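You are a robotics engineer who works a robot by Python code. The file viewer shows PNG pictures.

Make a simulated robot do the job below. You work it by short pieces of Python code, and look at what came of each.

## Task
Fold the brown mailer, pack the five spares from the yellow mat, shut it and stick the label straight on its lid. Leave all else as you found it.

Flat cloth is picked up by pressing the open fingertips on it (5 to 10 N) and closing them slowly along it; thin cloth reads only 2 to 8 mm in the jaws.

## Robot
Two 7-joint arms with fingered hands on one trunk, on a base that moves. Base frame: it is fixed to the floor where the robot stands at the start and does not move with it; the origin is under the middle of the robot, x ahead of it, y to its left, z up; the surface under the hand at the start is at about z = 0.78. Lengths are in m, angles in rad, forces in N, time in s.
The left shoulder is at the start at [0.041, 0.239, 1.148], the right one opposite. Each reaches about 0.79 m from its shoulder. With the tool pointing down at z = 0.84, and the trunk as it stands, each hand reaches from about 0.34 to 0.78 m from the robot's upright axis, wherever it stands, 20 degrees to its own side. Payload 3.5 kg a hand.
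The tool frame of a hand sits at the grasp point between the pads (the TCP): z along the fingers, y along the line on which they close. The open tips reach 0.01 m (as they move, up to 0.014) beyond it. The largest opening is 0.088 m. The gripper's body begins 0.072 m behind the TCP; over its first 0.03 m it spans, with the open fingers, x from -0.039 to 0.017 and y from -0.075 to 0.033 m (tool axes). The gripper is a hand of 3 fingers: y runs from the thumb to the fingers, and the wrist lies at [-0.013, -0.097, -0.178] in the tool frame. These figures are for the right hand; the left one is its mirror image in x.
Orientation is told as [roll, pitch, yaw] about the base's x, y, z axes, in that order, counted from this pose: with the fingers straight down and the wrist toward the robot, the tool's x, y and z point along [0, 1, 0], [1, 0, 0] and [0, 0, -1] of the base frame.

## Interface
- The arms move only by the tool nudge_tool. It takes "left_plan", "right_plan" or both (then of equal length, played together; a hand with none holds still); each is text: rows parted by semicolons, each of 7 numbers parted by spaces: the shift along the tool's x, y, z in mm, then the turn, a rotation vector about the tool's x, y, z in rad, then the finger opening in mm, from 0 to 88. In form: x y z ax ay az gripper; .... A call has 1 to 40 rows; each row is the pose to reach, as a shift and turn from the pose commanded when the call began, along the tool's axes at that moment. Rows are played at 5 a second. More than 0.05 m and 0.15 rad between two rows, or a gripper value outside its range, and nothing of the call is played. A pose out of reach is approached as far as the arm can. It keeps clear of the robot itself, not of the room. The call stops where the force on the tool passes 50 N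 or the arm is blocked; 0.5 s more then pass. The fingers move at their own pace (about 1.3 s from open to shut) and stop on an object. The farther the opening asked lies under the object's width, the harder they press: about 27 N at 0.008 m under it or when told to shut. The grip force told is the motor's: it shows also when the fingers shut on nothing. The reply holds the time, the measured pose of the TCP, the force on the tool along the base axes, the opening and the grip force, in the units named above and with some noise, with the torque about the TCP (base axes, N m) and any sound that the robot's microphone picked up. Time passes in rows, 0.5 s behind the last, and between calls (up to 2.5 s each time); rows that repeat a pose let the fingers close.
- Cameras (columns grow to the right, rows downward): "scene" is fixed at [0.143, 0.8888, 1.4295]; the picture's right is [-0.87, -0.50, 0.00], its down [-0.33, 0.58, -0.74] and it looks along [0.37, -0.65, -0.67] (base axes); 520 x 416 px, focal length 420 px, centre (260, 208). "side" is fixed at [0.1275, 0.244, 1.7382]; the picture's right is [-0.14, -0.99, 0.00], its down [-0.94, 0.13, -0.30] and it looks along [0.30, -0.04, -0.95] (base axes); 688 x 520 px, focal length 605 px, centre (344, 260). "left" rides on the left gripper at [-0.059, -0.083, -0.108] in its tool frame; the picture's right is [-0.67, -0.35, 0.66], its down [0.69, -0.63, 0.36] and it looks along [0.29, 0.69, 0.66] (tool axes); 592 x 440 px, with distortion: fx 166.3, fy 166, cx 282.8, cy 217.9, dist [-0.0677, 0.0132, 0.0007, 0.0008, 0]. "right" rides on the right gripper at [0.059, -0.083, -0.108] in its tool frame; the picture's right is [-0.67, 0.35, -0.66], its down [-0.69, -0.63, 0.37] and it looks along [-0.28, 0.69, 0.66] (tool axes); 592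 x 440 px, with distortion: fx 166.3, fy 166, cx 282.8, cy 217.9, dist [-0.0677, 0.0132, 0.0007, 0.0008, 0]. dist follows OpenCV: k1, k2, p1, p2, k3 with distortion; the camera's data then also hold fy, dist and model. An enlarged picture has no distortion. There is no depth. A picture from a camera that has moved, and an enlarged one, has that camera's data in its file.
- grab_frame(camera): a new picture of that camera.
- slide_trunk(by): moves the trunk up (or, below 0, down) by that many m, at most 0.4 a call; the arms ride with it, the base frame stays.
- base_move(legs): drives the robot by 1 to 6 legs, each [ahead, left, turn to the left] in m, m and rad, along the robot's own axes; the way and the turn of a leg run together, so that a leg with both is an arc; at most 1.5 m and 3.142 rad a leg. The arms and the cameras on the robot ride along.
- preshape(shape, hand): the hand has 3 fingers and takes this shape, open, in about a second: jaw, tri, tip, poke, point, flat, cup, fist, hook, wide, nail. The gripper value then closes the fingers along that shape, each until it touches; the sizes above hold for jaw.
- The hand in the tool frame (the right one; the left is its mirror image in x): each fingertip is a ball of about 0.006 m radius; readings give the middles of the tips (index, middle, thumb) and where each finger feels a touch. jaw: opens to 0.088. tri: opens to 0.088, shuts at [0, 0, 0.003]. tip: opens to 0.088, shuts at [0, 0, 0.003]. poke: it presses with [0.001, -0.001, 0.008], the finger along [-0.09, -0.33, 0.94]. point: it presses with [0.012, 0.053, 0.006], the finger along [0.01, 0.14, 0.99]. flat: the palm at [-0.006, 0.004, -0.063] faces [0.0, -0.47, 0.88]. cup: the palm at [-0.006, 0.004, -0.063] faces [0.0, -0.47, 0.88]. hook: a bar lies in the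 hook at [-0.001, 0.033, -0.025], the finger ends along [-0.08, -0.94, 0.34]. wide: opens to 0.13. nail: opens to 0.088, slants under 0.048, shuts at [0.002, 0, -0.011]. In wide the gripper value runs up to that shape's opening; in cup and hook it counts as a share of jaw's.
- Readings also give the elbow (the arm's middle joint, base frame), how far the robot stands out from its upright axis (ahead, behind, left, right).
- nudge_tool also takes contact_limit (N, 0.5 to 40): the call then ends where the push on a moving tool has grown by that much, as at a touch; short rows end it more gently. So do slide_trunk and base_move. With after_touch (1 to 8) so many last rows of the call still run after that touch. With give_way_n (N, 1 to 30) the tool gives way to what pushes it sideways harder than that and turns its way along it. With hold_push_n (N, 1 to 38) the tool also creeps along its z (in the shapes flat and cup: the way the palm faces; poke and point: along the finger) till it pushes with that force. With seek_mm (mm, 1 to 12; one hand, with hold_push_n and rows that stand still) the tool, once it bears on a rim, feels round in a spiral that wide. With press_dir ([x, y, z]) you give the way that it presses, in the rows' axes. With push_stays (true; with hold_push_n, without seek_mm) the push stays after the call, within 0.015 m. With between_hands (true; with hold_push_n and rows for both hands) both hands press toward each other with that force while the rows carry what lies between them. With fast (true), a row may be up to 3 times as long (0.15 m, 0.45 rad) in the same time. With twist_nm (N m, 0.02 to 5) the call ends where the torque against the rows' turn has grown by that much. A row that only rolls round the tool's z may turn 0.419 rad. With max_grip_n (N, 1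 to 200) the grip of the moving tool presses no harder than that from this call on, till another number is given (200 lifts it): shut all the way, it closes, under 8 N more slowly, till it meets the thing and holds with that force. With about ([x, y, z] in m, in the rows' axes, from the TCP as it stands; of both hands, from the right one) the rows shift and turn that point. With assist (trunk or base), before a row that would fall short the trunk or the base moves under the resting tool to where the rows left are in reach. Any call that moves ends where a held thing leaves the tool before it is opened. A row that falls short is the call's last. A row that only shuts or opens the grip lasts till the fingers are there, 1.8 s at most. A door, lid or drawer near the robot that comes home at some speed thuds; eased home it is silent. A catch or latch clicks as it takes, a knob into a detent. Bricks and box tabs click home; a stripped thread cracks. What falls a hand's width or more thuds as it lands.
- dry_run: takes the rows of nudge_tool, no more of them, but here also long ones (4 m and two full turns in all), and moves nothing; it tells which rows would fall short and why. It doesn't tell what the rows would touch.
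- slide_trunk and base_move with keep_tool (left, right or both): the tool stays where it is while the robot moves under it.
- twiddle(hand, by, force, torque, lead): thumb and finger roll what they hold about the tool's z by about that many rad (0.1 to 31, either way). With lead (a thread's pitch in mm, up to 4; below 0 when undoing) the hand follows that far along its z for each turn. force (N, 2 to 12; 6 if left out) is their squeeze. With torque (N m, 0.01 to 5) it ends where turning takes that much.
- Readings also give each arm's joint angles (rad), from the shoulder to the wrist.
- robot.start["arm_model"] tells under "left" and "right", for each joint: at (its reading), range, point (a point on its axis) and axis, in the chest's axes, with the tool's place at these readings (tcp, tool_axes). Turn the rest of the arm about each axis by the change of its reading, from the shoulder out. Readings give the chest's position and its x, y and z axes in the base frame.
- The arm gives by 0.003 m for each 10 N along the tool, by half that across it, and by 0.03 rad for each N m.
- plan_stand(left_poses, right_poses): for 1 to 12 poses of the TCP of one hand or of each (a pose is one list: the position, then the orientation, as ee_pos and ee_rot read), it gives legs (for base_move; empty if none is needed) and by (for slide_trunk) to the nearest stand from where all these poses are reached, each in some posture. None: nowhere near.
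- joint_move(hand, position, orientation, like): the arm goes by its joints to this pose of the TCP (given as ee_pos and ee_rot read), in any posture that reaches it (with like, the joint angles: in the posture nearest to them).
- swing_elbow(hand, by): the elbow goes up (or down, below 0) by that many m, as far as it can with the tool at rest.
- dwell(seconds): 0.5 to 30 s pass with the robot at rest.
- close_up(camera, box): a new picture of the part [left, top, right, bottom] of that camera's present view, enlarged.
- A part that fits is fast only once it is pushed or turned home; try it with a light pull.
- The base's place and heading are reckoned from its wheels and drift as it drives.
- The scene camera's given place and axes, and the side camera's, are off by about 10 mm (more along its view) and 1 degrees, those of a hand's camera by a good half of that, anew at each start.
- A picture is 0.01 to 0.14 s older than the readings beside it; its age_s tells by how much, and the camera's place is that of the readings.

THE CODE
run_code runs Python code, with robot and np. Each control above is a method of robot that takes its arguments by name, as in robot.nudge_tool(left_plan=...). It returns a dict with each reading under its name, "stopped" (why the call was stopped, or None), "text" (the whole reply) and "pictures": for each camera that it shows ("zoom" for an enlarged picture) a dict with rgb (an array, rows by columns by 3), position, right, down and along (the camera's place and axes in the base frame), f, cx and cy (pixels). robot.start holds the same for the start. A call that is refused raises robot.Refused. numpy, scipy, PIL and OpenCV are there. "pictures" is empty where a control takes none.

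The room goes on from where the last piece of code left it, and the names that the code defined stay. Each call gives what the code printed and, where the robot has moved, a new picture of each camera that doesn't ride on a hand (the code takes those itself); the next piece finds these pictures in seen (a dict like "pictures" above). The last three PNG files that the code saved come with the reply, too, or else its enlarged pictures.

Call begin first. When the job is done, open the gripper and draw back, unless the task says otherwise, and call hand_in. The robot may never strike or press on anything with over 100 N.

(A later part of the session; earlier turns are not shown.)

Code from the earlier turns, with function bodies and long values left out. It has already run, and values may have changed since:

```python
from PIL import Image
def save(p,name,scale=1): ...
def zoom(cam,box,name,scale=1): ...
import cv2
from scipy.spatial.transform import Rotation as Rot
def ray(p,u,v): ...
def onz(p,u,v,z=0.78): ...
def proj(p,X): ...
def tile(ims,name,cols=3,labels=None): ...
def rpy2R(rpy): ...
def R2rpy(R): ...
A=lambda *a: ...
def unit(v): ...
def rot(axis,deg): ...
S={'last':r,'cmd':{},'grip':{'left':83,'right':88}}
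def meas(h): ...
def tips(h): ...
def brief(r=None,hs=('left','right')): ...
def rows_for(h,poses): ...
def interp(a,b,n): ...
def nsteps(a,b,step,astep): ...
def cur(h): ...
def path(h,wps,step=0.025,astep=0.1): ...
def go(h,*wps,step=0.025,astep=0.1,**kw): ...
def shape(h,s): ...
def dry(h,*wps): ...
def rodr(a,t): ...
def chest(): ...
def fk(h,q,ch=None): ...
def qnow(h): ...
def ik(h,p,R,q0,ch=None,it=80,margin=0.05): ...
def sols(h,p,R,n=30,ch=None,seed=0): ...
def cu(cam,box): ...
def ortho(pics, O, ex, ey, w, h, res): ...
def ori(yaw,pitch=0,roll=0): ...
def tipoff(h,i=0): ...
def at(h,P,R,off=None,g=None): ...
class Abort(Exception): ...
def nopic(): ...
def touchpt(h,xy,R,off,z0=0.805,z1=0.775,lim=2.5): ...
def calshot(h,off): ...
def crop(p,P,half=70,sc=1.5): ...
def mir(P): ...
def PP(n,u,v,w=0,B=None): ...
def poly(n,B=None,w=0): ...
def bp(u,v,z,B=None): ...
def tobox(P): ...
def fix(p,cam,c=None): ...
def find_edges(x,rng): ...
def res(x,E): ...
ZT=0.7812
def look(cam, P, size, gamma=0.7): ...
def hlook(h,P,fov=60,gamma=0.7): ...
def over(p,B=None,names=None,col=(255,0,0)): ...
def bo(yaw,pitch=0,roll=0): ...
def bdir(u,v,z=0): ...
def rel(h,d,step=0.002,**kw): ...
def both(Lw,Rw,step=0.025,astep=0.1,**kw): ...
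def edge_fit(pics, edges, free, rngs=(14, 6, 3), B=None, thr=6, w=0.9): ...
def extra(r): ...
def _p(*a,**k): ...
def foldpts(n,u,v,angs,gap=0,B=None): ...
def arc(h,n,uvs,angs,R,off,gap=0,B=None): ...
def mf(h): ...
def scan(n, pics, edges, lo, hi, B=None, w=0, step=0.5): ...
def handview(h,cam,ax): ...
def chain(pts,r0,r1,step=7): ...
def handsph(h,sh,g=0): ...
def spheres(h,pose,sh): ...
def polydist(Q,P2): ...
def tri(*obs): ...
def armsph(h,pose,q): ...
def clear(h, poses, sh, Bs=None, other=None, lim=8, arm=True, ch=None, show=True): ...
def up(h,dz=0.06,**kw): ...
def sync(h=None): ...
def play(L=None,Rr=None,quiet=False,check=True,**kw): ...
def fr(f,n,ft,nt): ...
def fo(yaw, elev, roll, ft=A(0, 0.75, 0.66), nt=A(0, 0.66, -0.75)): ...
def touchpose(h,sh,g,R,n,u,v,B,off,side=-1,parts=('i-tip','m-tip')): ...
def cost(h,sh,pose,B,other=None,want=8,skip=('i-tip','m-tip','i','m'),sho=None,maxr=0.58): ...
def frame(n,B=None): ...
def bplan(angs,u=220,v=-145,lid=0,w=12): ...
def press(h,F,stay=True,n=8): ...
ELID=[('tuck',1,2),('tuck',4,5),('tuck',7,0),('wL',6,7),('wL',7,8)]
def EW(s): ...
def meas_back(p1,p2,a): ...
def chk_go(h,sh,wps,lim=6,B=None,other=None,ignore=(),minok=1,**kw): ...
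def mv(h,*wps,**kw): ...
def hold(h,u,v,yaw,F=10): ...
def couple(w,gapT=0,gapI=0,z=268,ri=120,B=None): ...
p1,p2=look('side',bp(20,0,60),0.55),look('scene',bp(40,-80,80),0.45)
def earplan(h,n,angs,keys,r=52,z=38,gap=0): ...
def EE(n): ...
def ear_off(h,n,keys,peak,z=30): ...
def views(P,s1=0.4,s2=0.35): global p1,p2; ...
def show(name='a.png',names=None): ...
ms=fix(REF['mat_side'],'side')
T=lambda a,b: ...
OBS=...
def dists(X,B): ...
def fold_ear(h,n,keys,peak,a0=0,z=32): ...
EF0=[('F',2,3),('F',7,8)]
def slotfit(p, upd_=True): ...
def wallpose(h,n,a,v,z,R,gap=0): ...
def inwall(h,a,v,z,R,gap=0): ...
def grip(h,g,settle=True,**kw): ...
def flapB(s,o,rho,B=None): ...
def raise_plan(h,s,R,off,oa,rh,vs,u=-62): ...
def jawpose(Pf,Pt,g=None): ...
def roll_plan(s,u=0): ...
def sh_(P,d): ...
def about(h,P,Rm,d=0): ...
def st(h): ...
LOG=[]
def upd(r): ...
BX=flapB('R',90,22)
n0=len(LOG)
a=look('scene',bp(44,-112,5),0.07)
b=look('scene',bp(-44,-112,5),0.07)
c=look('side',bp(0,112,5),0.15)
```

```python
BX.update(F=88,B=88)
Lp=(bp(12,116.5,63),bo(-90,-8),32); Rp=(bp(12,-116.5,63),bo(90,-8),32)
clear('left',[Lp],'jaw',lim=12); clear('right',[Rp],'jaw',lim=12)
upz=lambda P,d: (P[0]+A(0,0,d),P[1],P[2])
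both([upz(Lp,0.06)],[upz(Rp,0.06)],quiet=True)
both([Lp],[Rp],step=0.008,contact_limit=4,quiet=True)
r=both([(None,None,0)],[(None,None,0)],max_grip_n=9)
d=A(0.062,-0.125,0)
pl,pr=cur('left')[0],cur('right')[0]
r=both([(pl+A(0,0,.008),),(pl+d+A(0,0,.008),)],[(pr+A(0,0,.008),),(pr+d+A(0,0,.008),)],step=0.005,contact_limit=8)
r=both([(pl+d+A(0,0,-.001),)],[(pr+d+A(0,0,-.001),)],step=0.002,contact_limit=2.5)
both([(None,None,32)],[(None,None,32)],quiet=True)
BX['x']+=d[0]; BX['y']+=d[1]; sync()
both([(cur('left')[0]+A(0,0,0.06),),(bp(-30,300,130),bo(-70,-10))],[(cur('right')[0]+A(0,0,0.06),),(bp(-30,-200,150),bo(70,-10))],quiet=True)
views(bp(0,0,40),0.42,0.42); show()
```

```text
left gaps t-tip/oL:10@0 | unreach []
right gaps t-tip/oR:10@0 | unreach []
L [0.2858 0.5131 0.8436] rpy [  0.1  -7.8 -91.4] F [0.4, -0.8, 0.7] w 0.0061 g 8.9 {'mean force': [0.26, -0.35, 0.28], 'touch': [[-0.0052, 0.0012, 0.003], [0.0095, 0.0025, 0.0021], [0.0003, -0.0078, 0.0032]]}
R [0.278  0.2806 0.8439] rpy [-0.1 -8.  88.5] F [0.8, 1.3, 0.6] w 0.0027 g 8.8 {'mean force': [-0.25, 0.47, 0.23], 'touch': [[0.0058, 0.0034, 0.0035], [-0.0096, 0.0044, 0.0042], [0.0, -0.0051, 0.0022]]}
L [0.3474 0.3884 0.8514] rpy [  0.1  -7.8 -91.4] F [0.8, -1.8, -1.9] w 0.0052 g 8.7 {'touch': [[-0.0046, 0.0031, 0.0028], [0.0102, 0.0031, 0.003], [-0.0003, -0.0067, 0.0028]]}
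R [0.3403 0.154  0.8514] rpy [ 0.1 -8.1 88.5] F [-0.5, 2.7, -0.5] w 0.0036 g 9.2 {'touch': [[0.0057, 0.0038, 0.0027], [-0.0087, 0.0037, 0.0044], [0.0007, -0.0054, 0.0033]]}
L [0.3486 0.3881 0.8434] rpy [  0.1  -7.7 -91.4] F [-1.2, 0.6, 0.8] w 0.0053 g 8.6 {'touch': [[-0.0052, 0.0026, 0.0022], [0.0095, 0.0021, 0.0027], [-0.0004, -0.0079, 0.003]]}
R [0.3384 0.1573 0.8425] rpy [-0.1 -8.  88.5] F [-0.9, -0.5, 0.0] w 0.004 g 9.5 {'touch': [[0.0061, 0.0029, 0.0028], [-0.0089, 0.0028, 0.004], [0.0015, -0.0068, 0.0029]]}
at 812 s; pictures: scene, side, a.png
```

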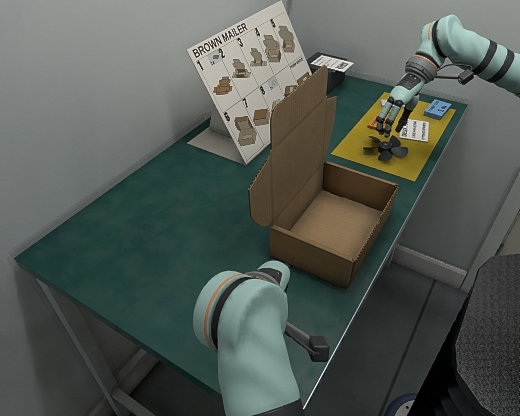

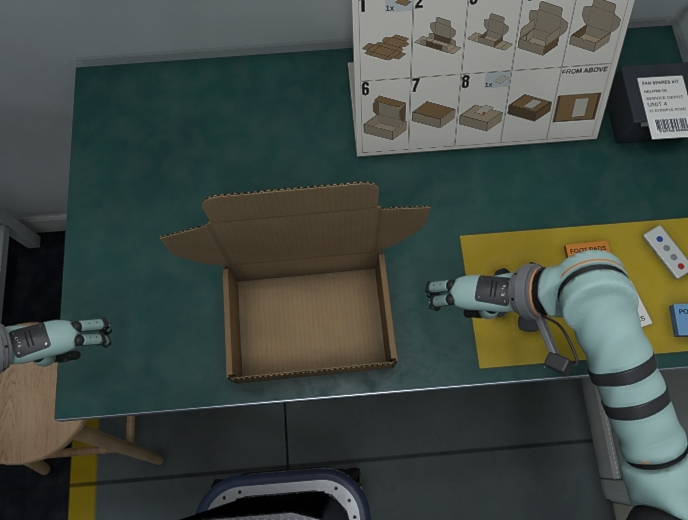

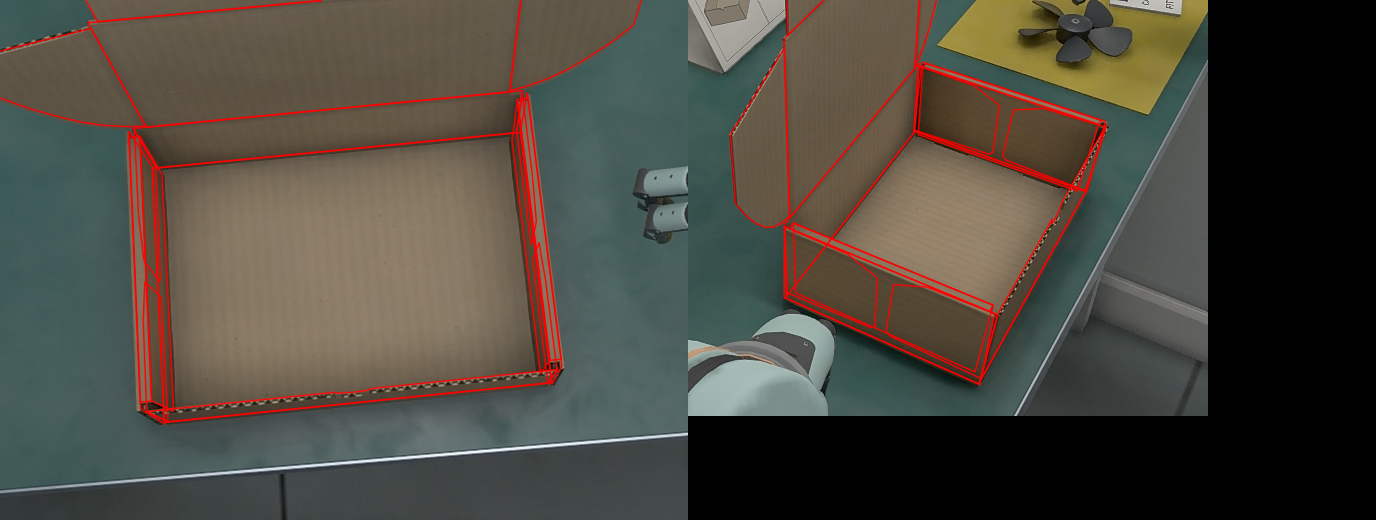

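```python
COR={'R':np.eye(3),'t':np.zeros(3)}
def meas(h): r=S['last']; return COR['R']@np.array(r[h+'_ee_pos'],float)+COR['t'],COR['R']@rpy2R(r[h+'_ee_rot'])
def chest(): r=S['last']; return COR['R']@np.array(r['chest position'],float)+COR['t'],COR['R']@Rot.from_matrix(np.array(r['chest axes']).T).as_matrix()
_hl=hlook
def hlook(h,P,fov=60,gamma=0.7):
    p=_hl(h,COR['R'].T@(np.array(P)-COR['t']),fov,gamma); p['position']=COR['R']@p['position']+COR['t']
    for k in ('right','down','along'): p[k]=COR['R']@p[k]
    return p
PLATE={'right':A(-0.008,-0.012,-0.101),'left':A(0.008,-0.012,-0.101)}
def plateview(h,n=200):
    p,R=meas(h); P=p+R@PLATE[h]; pic=look('side',P,0.14); ey=R@A(0,0.88,0.47); ex=R[:,0]
    im=ortho([pic],P-(ex+ey)*n/2*0.00025,ex,ey,n,n,0.00025); return cv2.cvtColor(im,cv2.COLOR_RGB2GRAY).astype(np.float32),P,ex,ey,pic
RP={'right':(A(0.37,0.04,0.90),ori(50,-20)),'left':(A(0.33,0.47,0.90),ori(-50,-20))}
mv('right',RP['right']); mv('left',RP['left']); upd(robot.dwell(seconds=0.6))
TPL={h:plateview(h,140)[0] for h in RP}
def recal(hs=('right','left'),rotate=True):
    upd(robot.dwell(seconds=0.6)); a=[];b=[]
    for h in hs:
        im,P,ex,ey,pic=plateview(h,300); m=cv2.matchTemplate(im,TPL[h],cv2.TM_CCOEFF_NORMED); _,mx,_,loc=cv2.minMaxLoc(m)
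        Q=P+ex*(loc[0]-80)*0.00025+ey*(loc[1]-80)*0.00025; Q=onz(pic,*proj(pic,Q)[0],P[2]); a.append(P); b.append(Q); print(h,'match',round(mx,2),'shift mm',np.round((Q-P)*1000,1))
    a=np.array(a); b=np.array(b); th=0
    if len(hs)==2 and rotate: da,db=a[1]-a[0],b[1]-b[0]; th=np.arctan2(db[1],db[0])-np.arctan2(da[1],da[0])
    Rz=rot((0,0,1),np.degrees(th)); t=b.mean(0)-Rz@a.mean(0); COR['R']=Rz@COR['R']; COR['t']=Rz@COR['t']+t; sync(); print('turn deg',round(np.degrees(th),2))
recal()
Image.fromarray(np.hstack([TPL['right'],TPL['left']]).astype(np.uint8)*2).save('a.png')
both([(A(0.27,0.66,0.95),ori(-40,-10))],[(A(0.27,0.10,0.95),ori(30,-10))],quiet=True)
r=upd(robot.base_move(legs=[[0.04,-0.17,0.02]])); sync(); brief(r); print(r['robot x, y, heading'])
mv('right',RP['right']); mv('left',RP['left']); recal(); mv('right',RP['right']); mv('left',RP['left']); recal()
```

```text
right match 1.0 shift mm [0. 0. 0.]
left match 1.0 shift mm [-0.  0.  0.]
turn deg 0.0
L [0.2984 0.4953 0.9494] rpy [  0.   -9.8 -38.8] F [0.4, -0.7, 0.9] w 0.0318 g 0.1 
R [ 0.3115 -0.0639  0.9491] rpy [ -0.1 -10.   30.9] F [-0.2, -0.2, -0.7] w 0.032 g 0.1 
[-0.0869, 0.2411, -0.022]
right match 0.99 shift mm [0.7 1.4 0. ]
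left match 0.97 shift mm [-0.2  1.5  0. ]
turn deg 0.1
right match 0.98 shift mm [-1.   0.8  0. ]
left match 0.97 shift mm [0.9 1.4 0. ]
turn deg -0.21
at 826 s; pictures: scene, side, a.png
```

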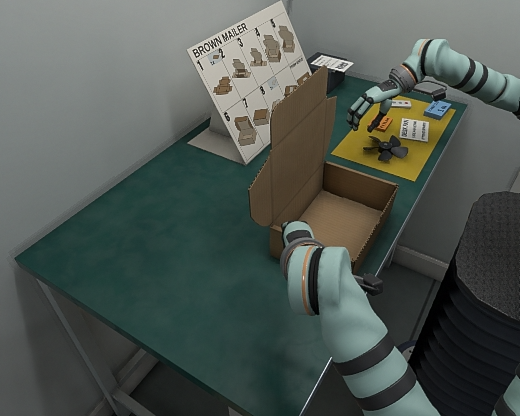

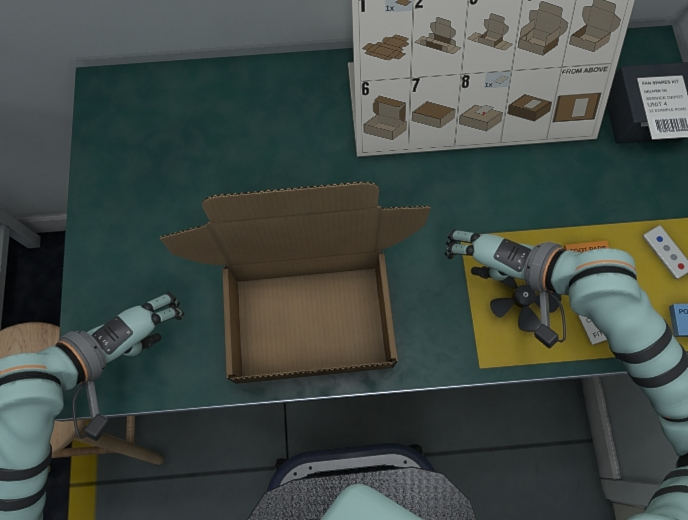

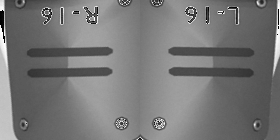

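```python
LPARK=(A(0.20,0.70,0.88),ori(-10,0))
mv('left',LPARK); mv('right',(A(0.50,0.02,0.93),ori(20,-10)),(A(0.50,0.05,0.95),ori(10,0)))
pA=look('side',A(0.33,-0.25,0.79),0.30); pB=look('scene',A(0.32,-0.27,0.79),0.27)
tile([pA['im'],pB['im']],'a.png',2)
pC=look('side',A(0.33,-0.07,0.79),0.17); pD=look('scene',A(0.33,-0.07,0.79),0.15)
tile([pC['im'],pD['im']],'b.png',2)
```

```text
at 831 s; pictures: scene, side, a.png, b.png
```

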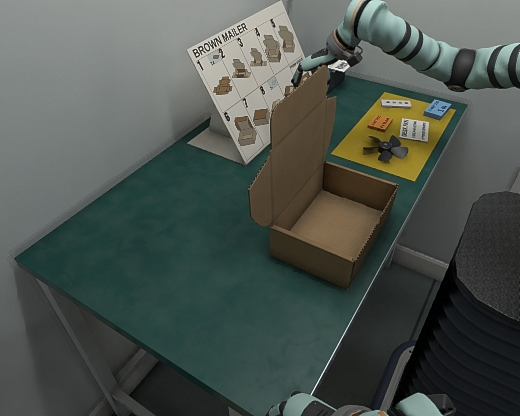

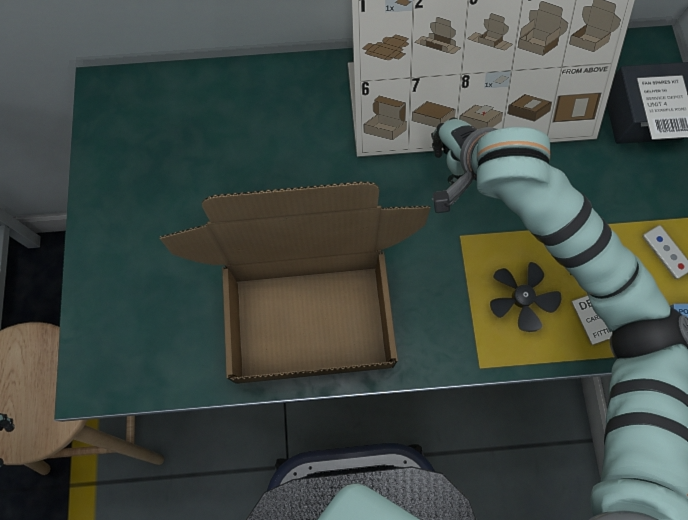

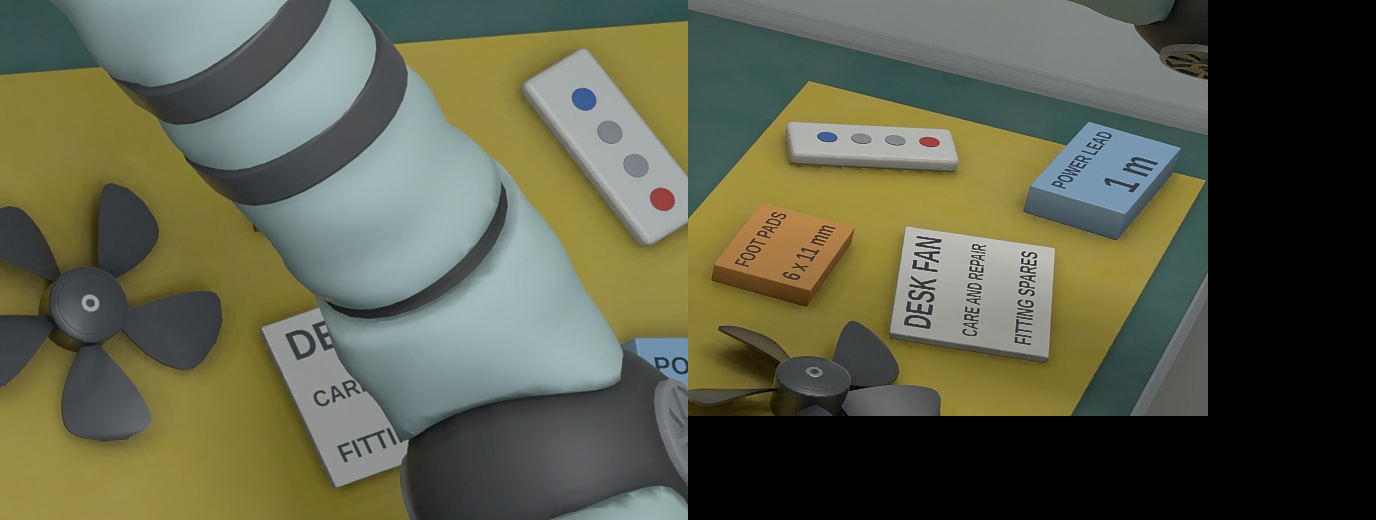

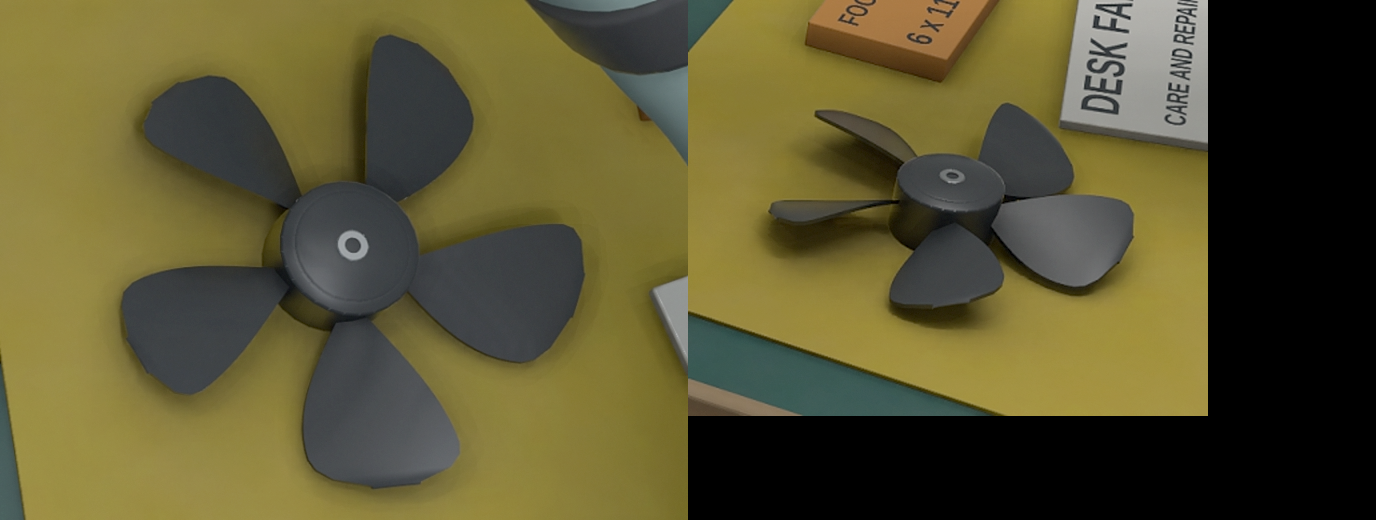

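```python
def vh(p,top,bot,z0):
    b=onz(p,*bot,z0); o,d=ray(p,*top); t=((b-o)[:2]@d[:2])/(d[:2]@d[:2]); return (o+t*d)[2]
def rect(P):
    P=np.array(P); c=P.mean(0); a=(P[1]-P[0]+P[2]-P[3])/2; b=(P[3]-P[0]+P[2]-P[1])/2
    if np.linalg.norm(a)>np.linalg.norm(b): a,b=b,a
    if a[0]<0: a=-a
    return c,round(np.linalg.norm(a)*1000,1),round(np.linalg.norm(b)*1000,1),round(float(np.degrees(np.arctan2(a[1],a[0]))),1),round(float((np.degrees(np.arctan2(b[1],b[0]))+90+90)%180-90),1)
ZM=ZT+0.001
print('heights',vh(pB,(440,216),(428,239),ZM),vh(pB,(360,355),(359,362),ZM),vh(pB,(122,290),(118,305),ZM))
print('lead corner',tri((pA,635,338),(pB,341,189)))
for z in (0.7995,0.801): print('lead',z,rect([onz(pB,*q,z) for q in [(401,122),(492,148),(440,216),(341,189)]]))
print('book',rect([onz(pB,*q,0.7875) for q in [(218,227),(367,247),(360,355),(203,332)]]),rect([onz(ms,q[0]/1.5,q[1]/1.5,0.7875) for q in [(786,351),(877,533),(619,626),(530,438)]]))
print('pads',rect([onz(pB,*q,0.795) for q in [(77,204),(166,228),(122,290),(26,266)]]),rect([onz(ms,q[0]/1.5,q[1]/1.5,0.795) for q in [(683,177),(712,301),(527,319),(501,192)]]))
b1,b4=tri((pA,584,99),(pB,139,137)),tri((pA,662,199),(pB,241,142)); print('buttons',b1,b4)
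print('remote',[onz(pA,*q,0.792) for q in [(585,47),(524,84),(650,243)]],rect([onz(pB,*q,0.792) for q in [(101,122),(267,123),(272,158),(98,152)]]))
FAN=tri((pC,353,245),(pD,264,176)); print('fan',FAN)
hubz=FAN[2]-0.003; hc=onz(pC,350,247,hubz); print('hub',hc,np.linalg.norm(onz(pC,281,247,hubz)-onz(pC,419,247,hubz)))
for q in [(335,160),(432,225),(405,330),(300,325),(268,232)]:
    g=onz(pC,*q,hubz-0.004)-hc; print('gap',round(float(np.degrees(np.arctan2(g[1],g[0])))),np.linalg.norm(g[:2]).round(4))
print('blade',np.linalg.norm((onz(pC,584,270,hubz-0.004)-hc)[:2]),np.linalg.norm((onz(pC,390,487,hubz-0.008)-hc)[:2]),np.linalg.norm((onz(pC,388,36,hubz)-hc)[:2]))
nopic()
```

```text
heights 0.796071248462699 0.7860321356304425 0.7908632404156531
lead corner [ 0.2871 -0.299   0.7955]
lead 0.7995 (array([ 0.2563, -0.3329,  0.7995]), np.float64(49.7), np.float64(87.0), -5.8, -6.3)
lead 0.801 (array([ 0.256 , -0.3299,  0.801 ]), np.float64(49.6), np.float64(86.8), -5.8, -6.3)
book (array([ 0.2883, -0.2026,  0.7875]), np.float64(73.1), np.float64(103.7), 12.8, 11.7) (array([ 0.2881, -0.2033,  0.7875]), np.float64(73.1), np.float64(104.0), 11.6, 11.5)
pads (array([ 0.3798, -0.1841,  0.795 ]), np.float64(47.9), np.float64(69.7), -0.5, -1.8) (array([ 0.3804, -0.1874,  0.795 ]), np.float64(49.5), np.float64(69.6), -2.4, -2.0)
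buttons [ 0.3967 -0.3102  0.7921] [ 0.3471 -0.3309  0.7921]
remote [array([ 0.4206, -0.3178,  0.792 ]), array([ 0.4069, -0.2858,  0.792 ]), array([ 0.3282, -0.3199,  0.792 ])] (array([ 0.3751, -0.3204,  0.792 ]), np.float64(37.0), np.float64(90.5), -73.0, -64.0)
fan [ 0.3307 -0.0687  0.8027]
hub [ 0.3309 -0.0689  0.7997] 0.03373050458829241
gap -6 0.0232
gap -81 0.0229
gap -155 0.0236
gap 138 0.0226
gap 68 0.0192
blade 0.05821546091471097 0.058239636015212835 0.055977508866310303
at 831 s; pictures: n.png
```

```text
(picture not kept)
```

```python
OBS.clear(); OBS.update({'fan':(A(0.3309,-0.0689),0.059,0.803),'pads':(A(0.381,-0.189),0.03,0.794),'book':(A(0.288,-0.203),0.04,0.787),'remote':(A(0.374,-0.32),0.025,0.793),'lead':(A(0.257,-0.341),0.03,0.796)})
def pick(name,c,yaw,w,F=10,lift=0.7,extra_open=14,h='right'):
    OBS.pop(name,None); R=ori(yaw); g=min(88,w+extra_open)
    mv(h,(A(*c,0.90),R,g),(A(*c,0.815),R,g))
    go(h,(A(*c,0.803),R),quiet=True)
    r=go(h,(A(*c,0.785),R),step=0.0015,contact_limit=1.6,quiet=True); print('touch z',meas(h)[0])
    go(h,(cur(h)[0]+A(0,0,lift*0.001),),quiet=True)
    r=grip(h,0,max_grip_n=F,quiet=True); brief(r,(h,)); z0=meas(h)[0][2]
    go(h,(cur(h)[0]+A(0,0,0.03),),step=0.005,quiet=True); f=mf(h); print('held',f,S['last'][h+'_gripper_width'],S['last'][h+'_grasp_force'])
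    return z0
mv('right',(A(0.40,-0.05,0.95),ori(5)))
z0=pick('lead',(0.257,-0.341),-6,50)
P=meas('right')[0]; tile([look('scene',P,0.2)['im'],hlook('right',P,60)['im']],'a.png',2)
```

```text
STOP: stopped in row 10 (right hand): touch
touch z [ 0.2573 -0.3407  0.792 ]
R [ 0.2571 -0.3435  0.793 ] rpy [ 0.3 -0.3 -6. ] F [-0.2, 0.0, -0.4] w 0.0441 g 9.6 {'mean force': [-0.1, 0.02, 0.03], 'touch': [[0.0052, 0.0255, 0.0026], [-0.0079, 0.0237, 0.0034], [-0.0009, -0.0253, 0.0012]]}
held [ 0.35 -0.14  0.05] 0.0441 10.3
at 845 s; pictures: scene, side, a.png
```

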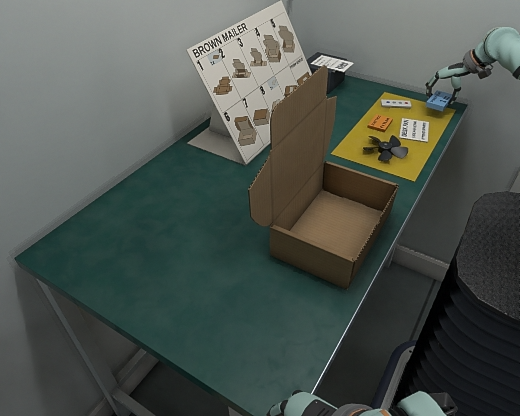

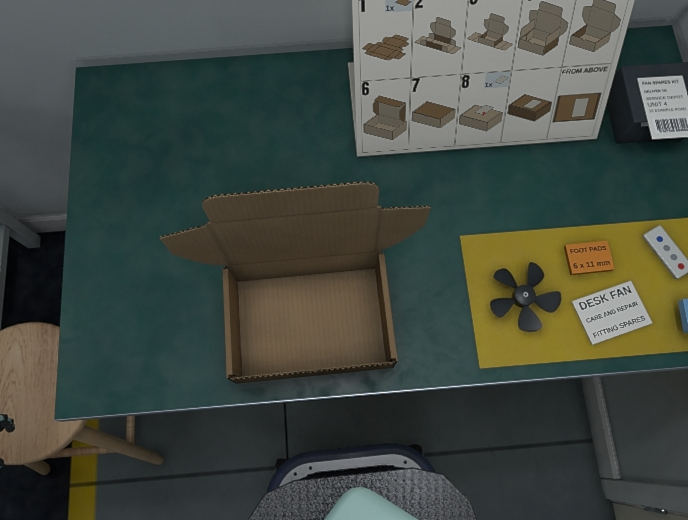

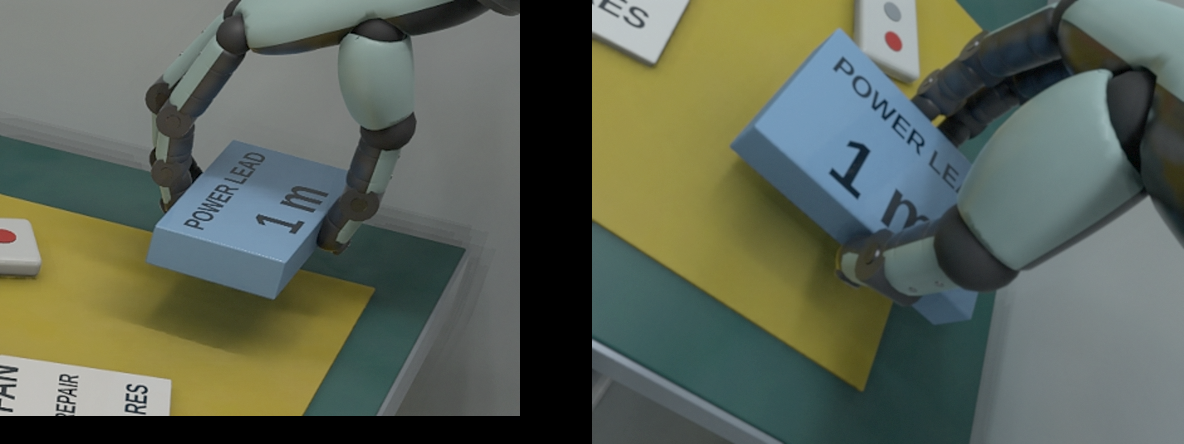

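```python
def place(u,v,zb,yaw,z0,opn,h='right',via=()):
    R=bo(yaw); dz=(z0-ZM)*1000
    mv(h,(A(*cur(h)[0][:2],0.915),),*via,(bp(u,v,135),R),step=0.02,astep=0.08)
    print('elbow',S['last'][h+'_elbow'],'w',S['last'][h+'_gripper_width'])
    mv(h,(bp(u,v,zb+dz+12),R),step=0.012,contact_limit=3)
    r=go(h,(bp(u,v,zb+dz-4),R),step=0.0012,contact_limit=1.8,quiet=True); print('set at',tobox(meas(h)[0]),'expected z',round(zb+dz,1))
    grip(h,opn,quiet=True); go(h,(bp(u,v,zb+dz+20),R),step=0.005,quiet=True); mv(h,(bp(u,v,135),R))
print(S['last']['right_elbow'])
place(10,-62,1.8,90,z0,57,via=[(A(0.33,0.0,0.915),ori(35))])
mv('right',(A(0.36,-0.02,0.92),ori(30)))
views(bp(0,0,20),0.35,0.35); tile([p1['im'],p2['im']],'a.png',2)
```

```text
[-0.0875, -0.2174, 0.92]
elbow [0.2124, -0.0987, 0.9593] w 0.0441
  STOP: stopped in row 13 (right hand): touch
set at [  9.7183 -59.5618  13.    ] expected z 12.6
at 869 s; pictures: scene, side, a.png
```

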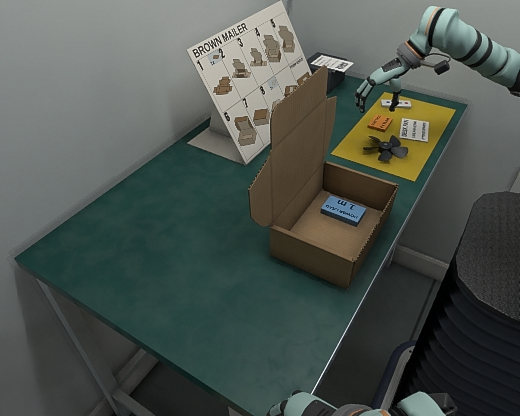

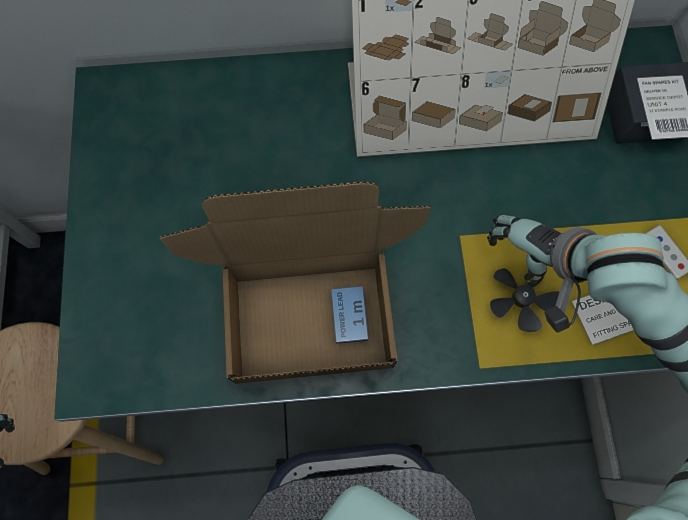

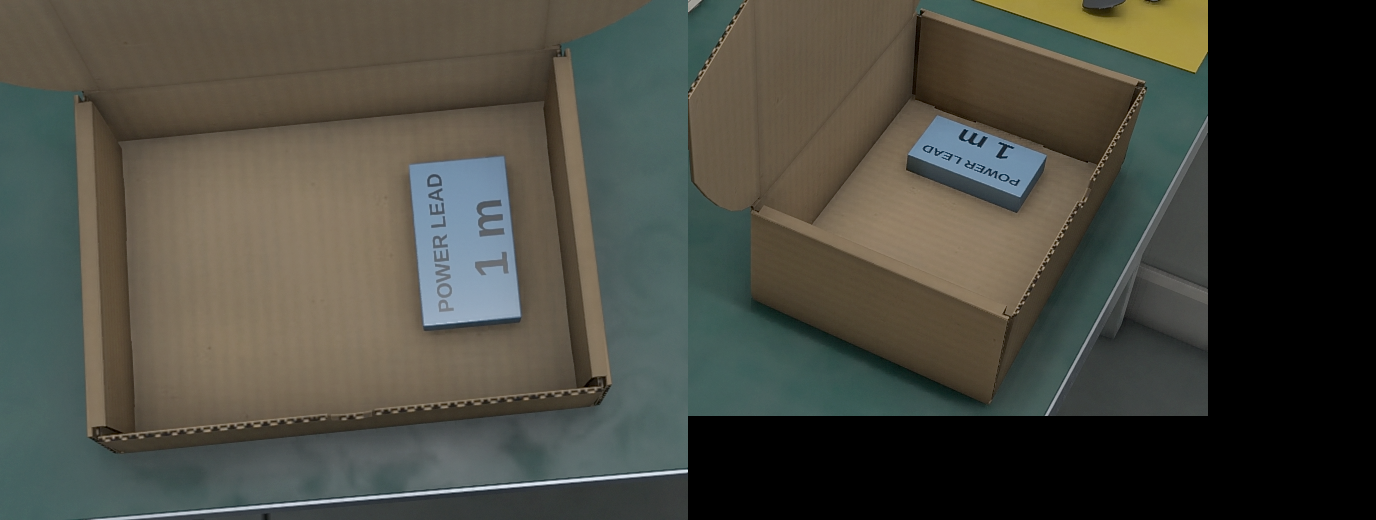

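```python
cL=tobox(np.mean([onz(p1,*q,ZT+0.016) for q in [(410,165),(504,156),(521,318),(423,326)]],0)); print('lead centre',cL)
z0=pick('pads',(0.381,-0.189),-2,49,extra_open=11)
a=hlook('right',meas('right')[0],60)['im']
assert S['last']['right_gripper_width']>0.04
place(cL[0],cL[1]-1,16,89,z0,56,via=[(A(0.34,0.0,0.915),ori(35))])
mv('right',(A(0.36,-0.02,0.92),ori(20)))
views(bp(0,0,20),0.35,0.35); tile([a,p2['im']],'a.png',2)
for y in (-67.4,112.6):
    print(y); dry('right',(A(0.374,-0.32,0.90),ori(y/2)),(A(0.374,-0.32,0.90),ori(y)),(A(0.374,-0.32,0.793),ori(y)))
```

```text
lead centre [  4.8894 -62.0981  16.    ]
  STOP: stopped in row 10 (right hand): touch
touch z [ 0.3812 -0.1891  0.7915]
R [ 0.3819 -0.1917  0.7918] rpy [ 0.2  0.  -1.8] F [-0.2, 0.0, 0.5] w 0.0442 g 9.8 {'mean force': [-0.13, 0.11, 0.29], 'touch': [[0.005, 0.025, 0.0032], [-0.0097, 0.0248, 0.0024], [0.0002, -0.0247, 0.0021]]}
held [-0.22 -0.03 -0.14] 0.0442 10.3
elbow [0.2089, -0.1072, 0.9611] w 0.044
  STOP: stopped in row 9 (right hand): touch
set at [  4.3085 -63.2961  29.2   ] expected z 25.6
-67.4
every row is in reach
right fingertips at the last pose, as now bent (base frame): [[0.39, -0.352, 0.791], [0.376, -0.357, 0.791], [0.359, -0.29, 0.792]]
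112.6
right hand would fall short: row 4, 5 (row 4: joint 6 at its end (1 is at the shoulder); short by 0.002 m and 0.175 rad; the last pose is in reach with the trunk moved by -0.15 m; with assist the robot looks for a place from which the rows are in reach)
right fingertips at the last pose, as now bent (base frame): [[0.355, -0.293, 0.791], [0.369, -0.287, 0.791], [0.386, -0.354, 0.792]]
at 901 s; pictures: scene, side, a.png
```

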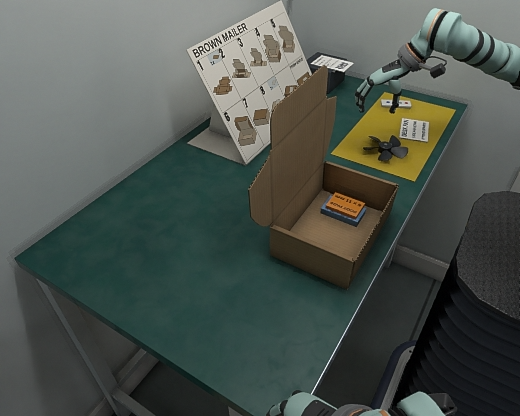

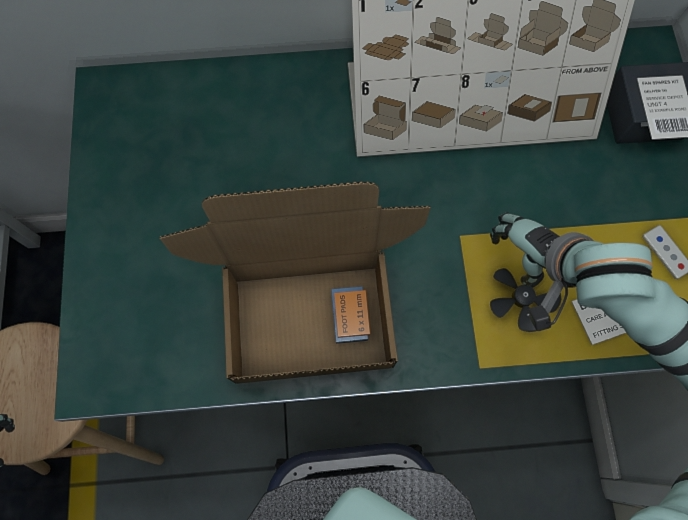

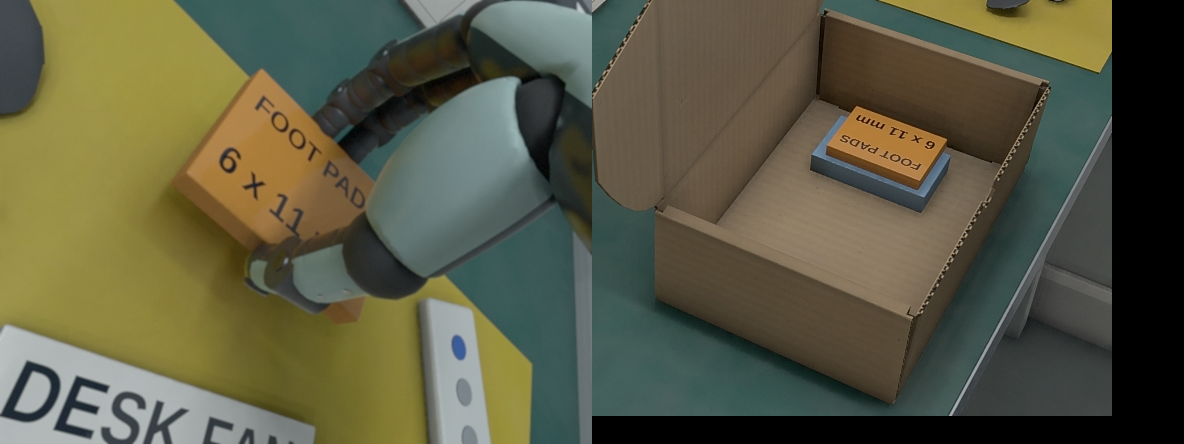

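```python
cP=tobox(np.mean([onz(p2,*q,ZT+0.0305) for q in [(263,107),(355,138),(329,179),(235,147)]],0)); print('pads centre',cP)
mv('right',(A(0.374,-0.25,0.90),ori(-30)))
z0=pick('remote',(0.3745,-0.319),-67.4,35,F=8,extra_open=14)
a=hlook('right',meas('right')[0],60)['im']; print(S['last']['right_elbow'])
assert S['last']['right_gripper_width']>0.025
place(cP[0]+2,cP[1],30.5,89,z0,44,via=[(A(0.36,-0.15,0.915),ori(-10)),(A(0.34,0.0,0.915),ori(35))])
mv('right',(A(0.36,-0.02,0.92),ori(20)))
views(bp(0,0,20),0.35,0.35); tile([a,p2['im']],'a.png',2)
```

```text
pads centre [  2.2605 -62.3544  30.5   ]
  STOP: stopped in row 11 (right hand): touch
touch z [ 0.3755 -0.3195  0.7923]
R [ 0.3758 -0.3226  0.7923] rpy [  0.1  -0.2 -67.4] F [1.1, 0.5, -0.5] w 0.0305 g 7.8 {'mean force': [0.13, -0.18, -0.2], 'touch': [[0.0039, 0.017, 0.0027], [-0.0098, 0.0159, 0.0033], [0.0005, -0.019, 0.003]]}
held [-0.2  -0.09 -0.52] 0.0295 8.0
[0.0435, -0.253, 0.9787]
elbow [0.2102, -0.1054, 0.9596] w 0.0293
  STOP: stopped in row 14 (right hand): touch
set at [  4.3888 -62.4939  39.1   ] expected z 40.6
at 939 s; pictures: scene, side, a.png
```

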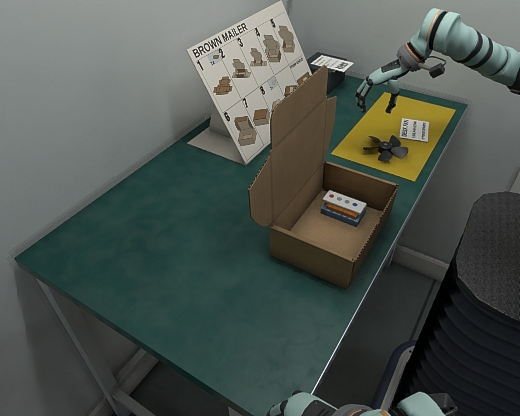

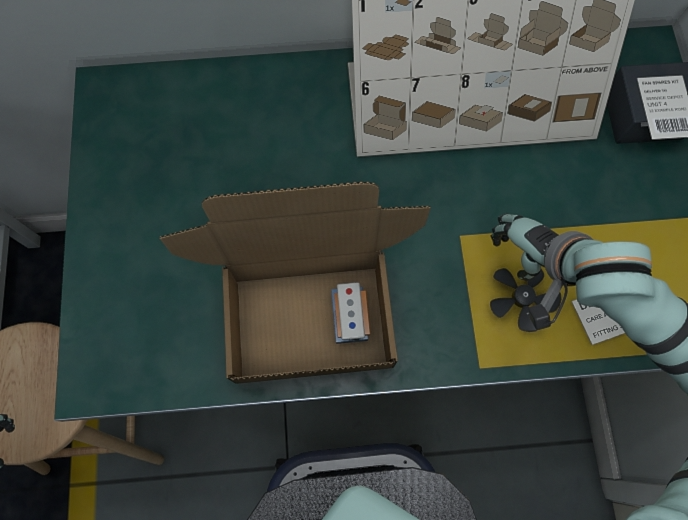

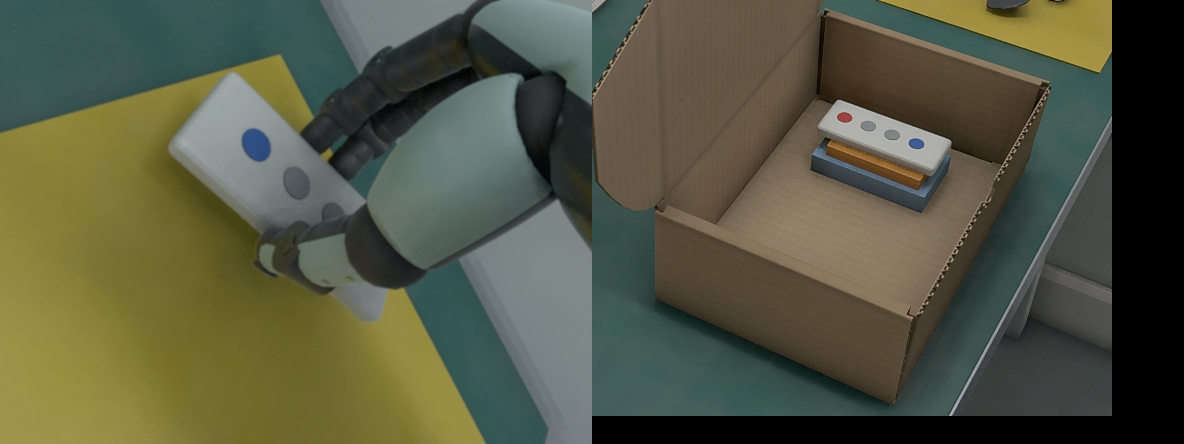

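```python
OBS['stack']=(bp(4,-62,0)[:2],0.03,ZT+0.042)
z0=pick('book',(0.2882,-0.2025),11.6,73,F=8,lift=0.0,extra_open=12)
P=meas('right')[0]; tile([look('scene',P,0.2)['im'],hlook('right',P,70)['im']],'a.png',2)
```

```text
STOP: stopped in row 11 (right hand): touch
touch z [ 0.2896 -0.2034  0.7905]
R [ 0.2884 -0.2044  0.7933] rpy [-0.1  0.1 11.7] F [0.1, 1.0, 4.2] w 0.0649 g 4.5 {'mean force': [-0.75, -0.15, 2.76], 'touch': [[0.0048, 0.0359, 0.0077], [-0.0096, 0.0363, 0.0081], [0.0001, -0.0382, 0.0078]]}
held [ 0.17  0.02 -0.05] 0.0567 8.1
at 950 s; pictures: scene, side, a.png
```

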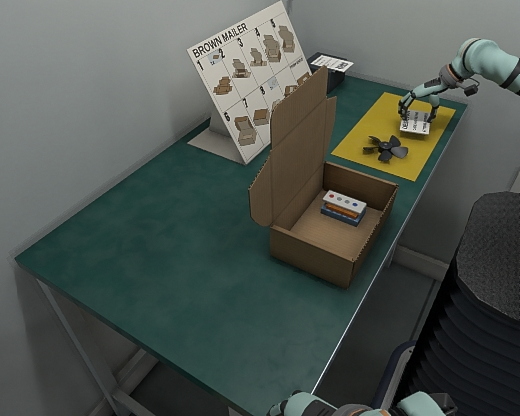

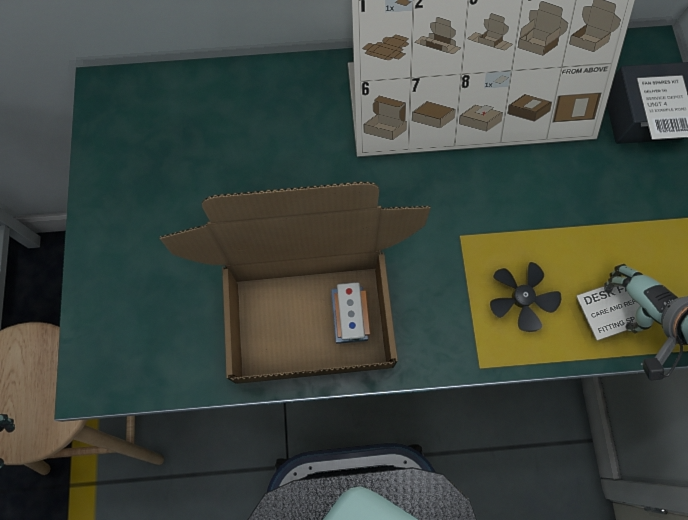

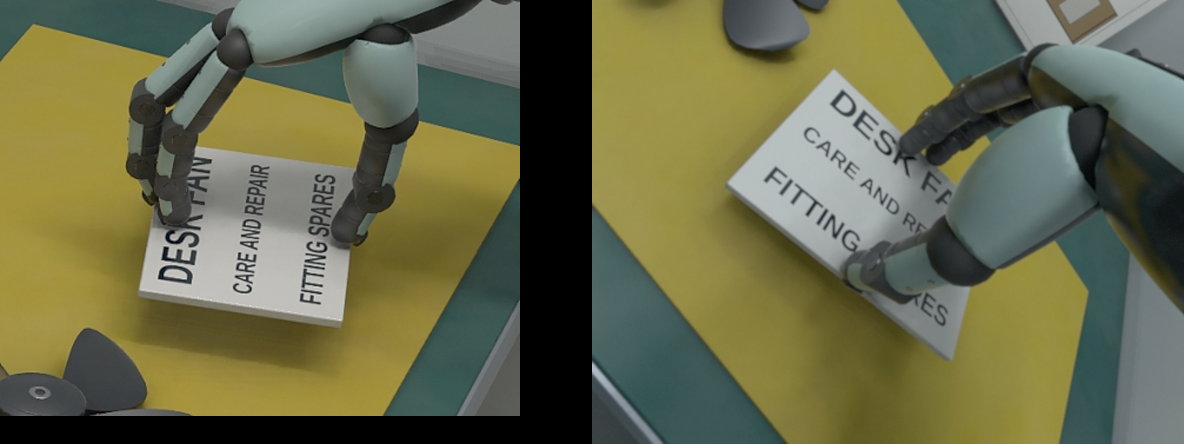

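```python
go('right',(cur('right')[0]+A(0,0,-0.018),),step=0.004,quiet=True)
for i in range(3):
    r=upd(robot.dwell(seconds=2)); print(r['right_gripper_width'],r['right_grasp_force'],r.get('right_touch'),r['right_fingertips'])
p0=cur('right')[0]
r=go('right',(p0+A(0,0.02,0),),(p0+A(0,-0.02,0.005),),(p0+A(0.02,0,0),),(p0,),step=0.02); print(r['right_fingertips'])
T_=tips('right'); tile([look('scene',T_[0],0.05)['im'],hlook('right',T_[2],22)['im']],'a.png',2)
```

```text
0.0567 8.0 [None, [-0.0097, 0.0388, 0.0102], [-0.0039, -0.0353, 0.0091]] [[0.0044, 0.0309, 0.0038], [-0.0083, 0.038, 0.0038], [0.0, -0.0319, 0.0024]]
0.0567 8.3 [None, [-0.0103, 0.0395, 0.0099], [-0.0041, -0.0354, 0.0089]] [[0.0044, 0.0309, 0.0038], [-0.0083, 0.038, 0.0038], [0.0, -0.0319, 0.0024]]
0.0567 8.0 [None, [-0.0095, 0.0389, 0.0103], [-0.0041, -0.0357, 0.0086]] [[0.0044, 0.0309, 0.0038], [-0.0083, 0.038, 0.0038], [0.0, -0.0319, 0.0024]]
  STOP: stopped in row 3 (right hand): the held thing left the tool; the commanded pose is now the measured one
R [ 0.2888 -0.1899  0.8043] rpy [-0.5 -0.1 11.7] F [0.1, -0.3, 0.2] w 0.033 g 0.0 
[[0.006, 0.024, 0.0034], [-0.0089, 0.0253, 0.0038], [0.0004, -0.0207, 0.003]]
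at 959 s; pictures: scene, side, a.png
```

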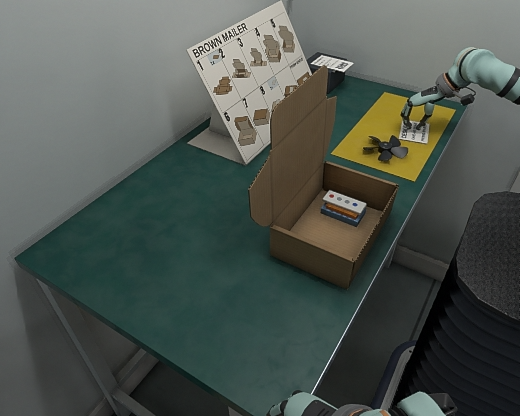

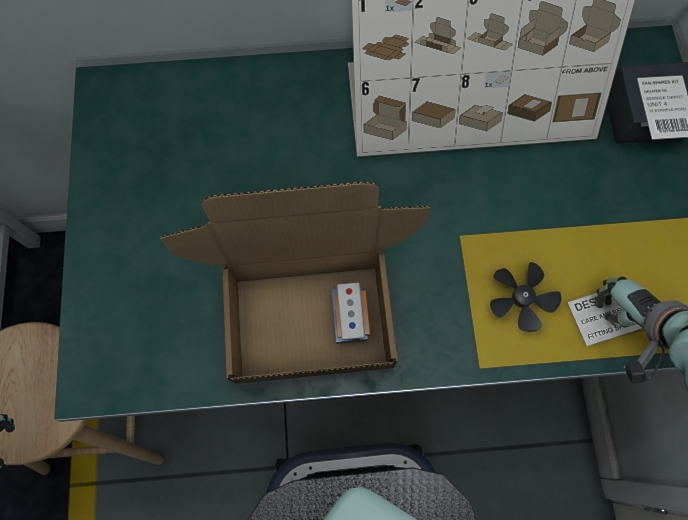

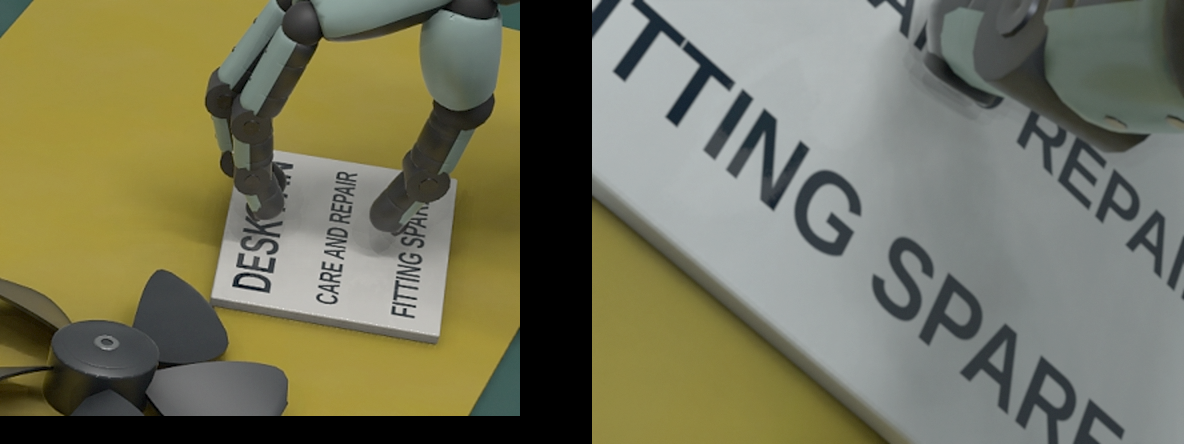

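```python
go('right',(cur('right')[0]+A(0,0,0.05),None,80),quiet=True); mv('right',(A(0.30,-0.33,0.90),ori(20)))
def findbook(zt=0.787,c=(0.27,-0.2)):
    p=look('scene',A(*c,zt),0.28); im=ortho([p],A(c[0]+0.125,c[1]+0.125,zt),A(0,-1,0),A(-1,0,0),500,500,0.0005).astype(int)
    m=((im.max(2)-im.min(2)<28)&(im.min(2)>105)).astype(np.uint8); m=cv2.morphologyEx(m,cv2.MORPH_CLOSE,np.ones((15,15))); m=cv2.morphologyEx(m,cv2.MORPH_OPEN,np.ones((9,9)))
    cs=max(cv2.findContours(m,cv2.RETR_EXTERNAL,cv2.CHAIN_APPROX_NONE)[0],key=cv2.contourArea); b=cv2.boxPoints(cv2.minAreaRect(cs))
    out=rect([A(c[0]+0.125-y*0.0005,c[1]+0.125-x*0.0005,zt) for x,y in b]); print('book',out)
    v=(255*(im/255.)**0.7).astype(np.uint8).copy(); cv2.polylines(v,[b.astype(np.int32)],True,(255,0,0),1); return out,v
bk,v=findbook(); tile([v],'a.png',1)
```

```text
book (array([ 0.2859, -0.1942,  0.787 ]), np.float64(73.4), np.float64(104.8), 10.1, 10.1)
at 962 s; pictures: scene, side, a.png
```

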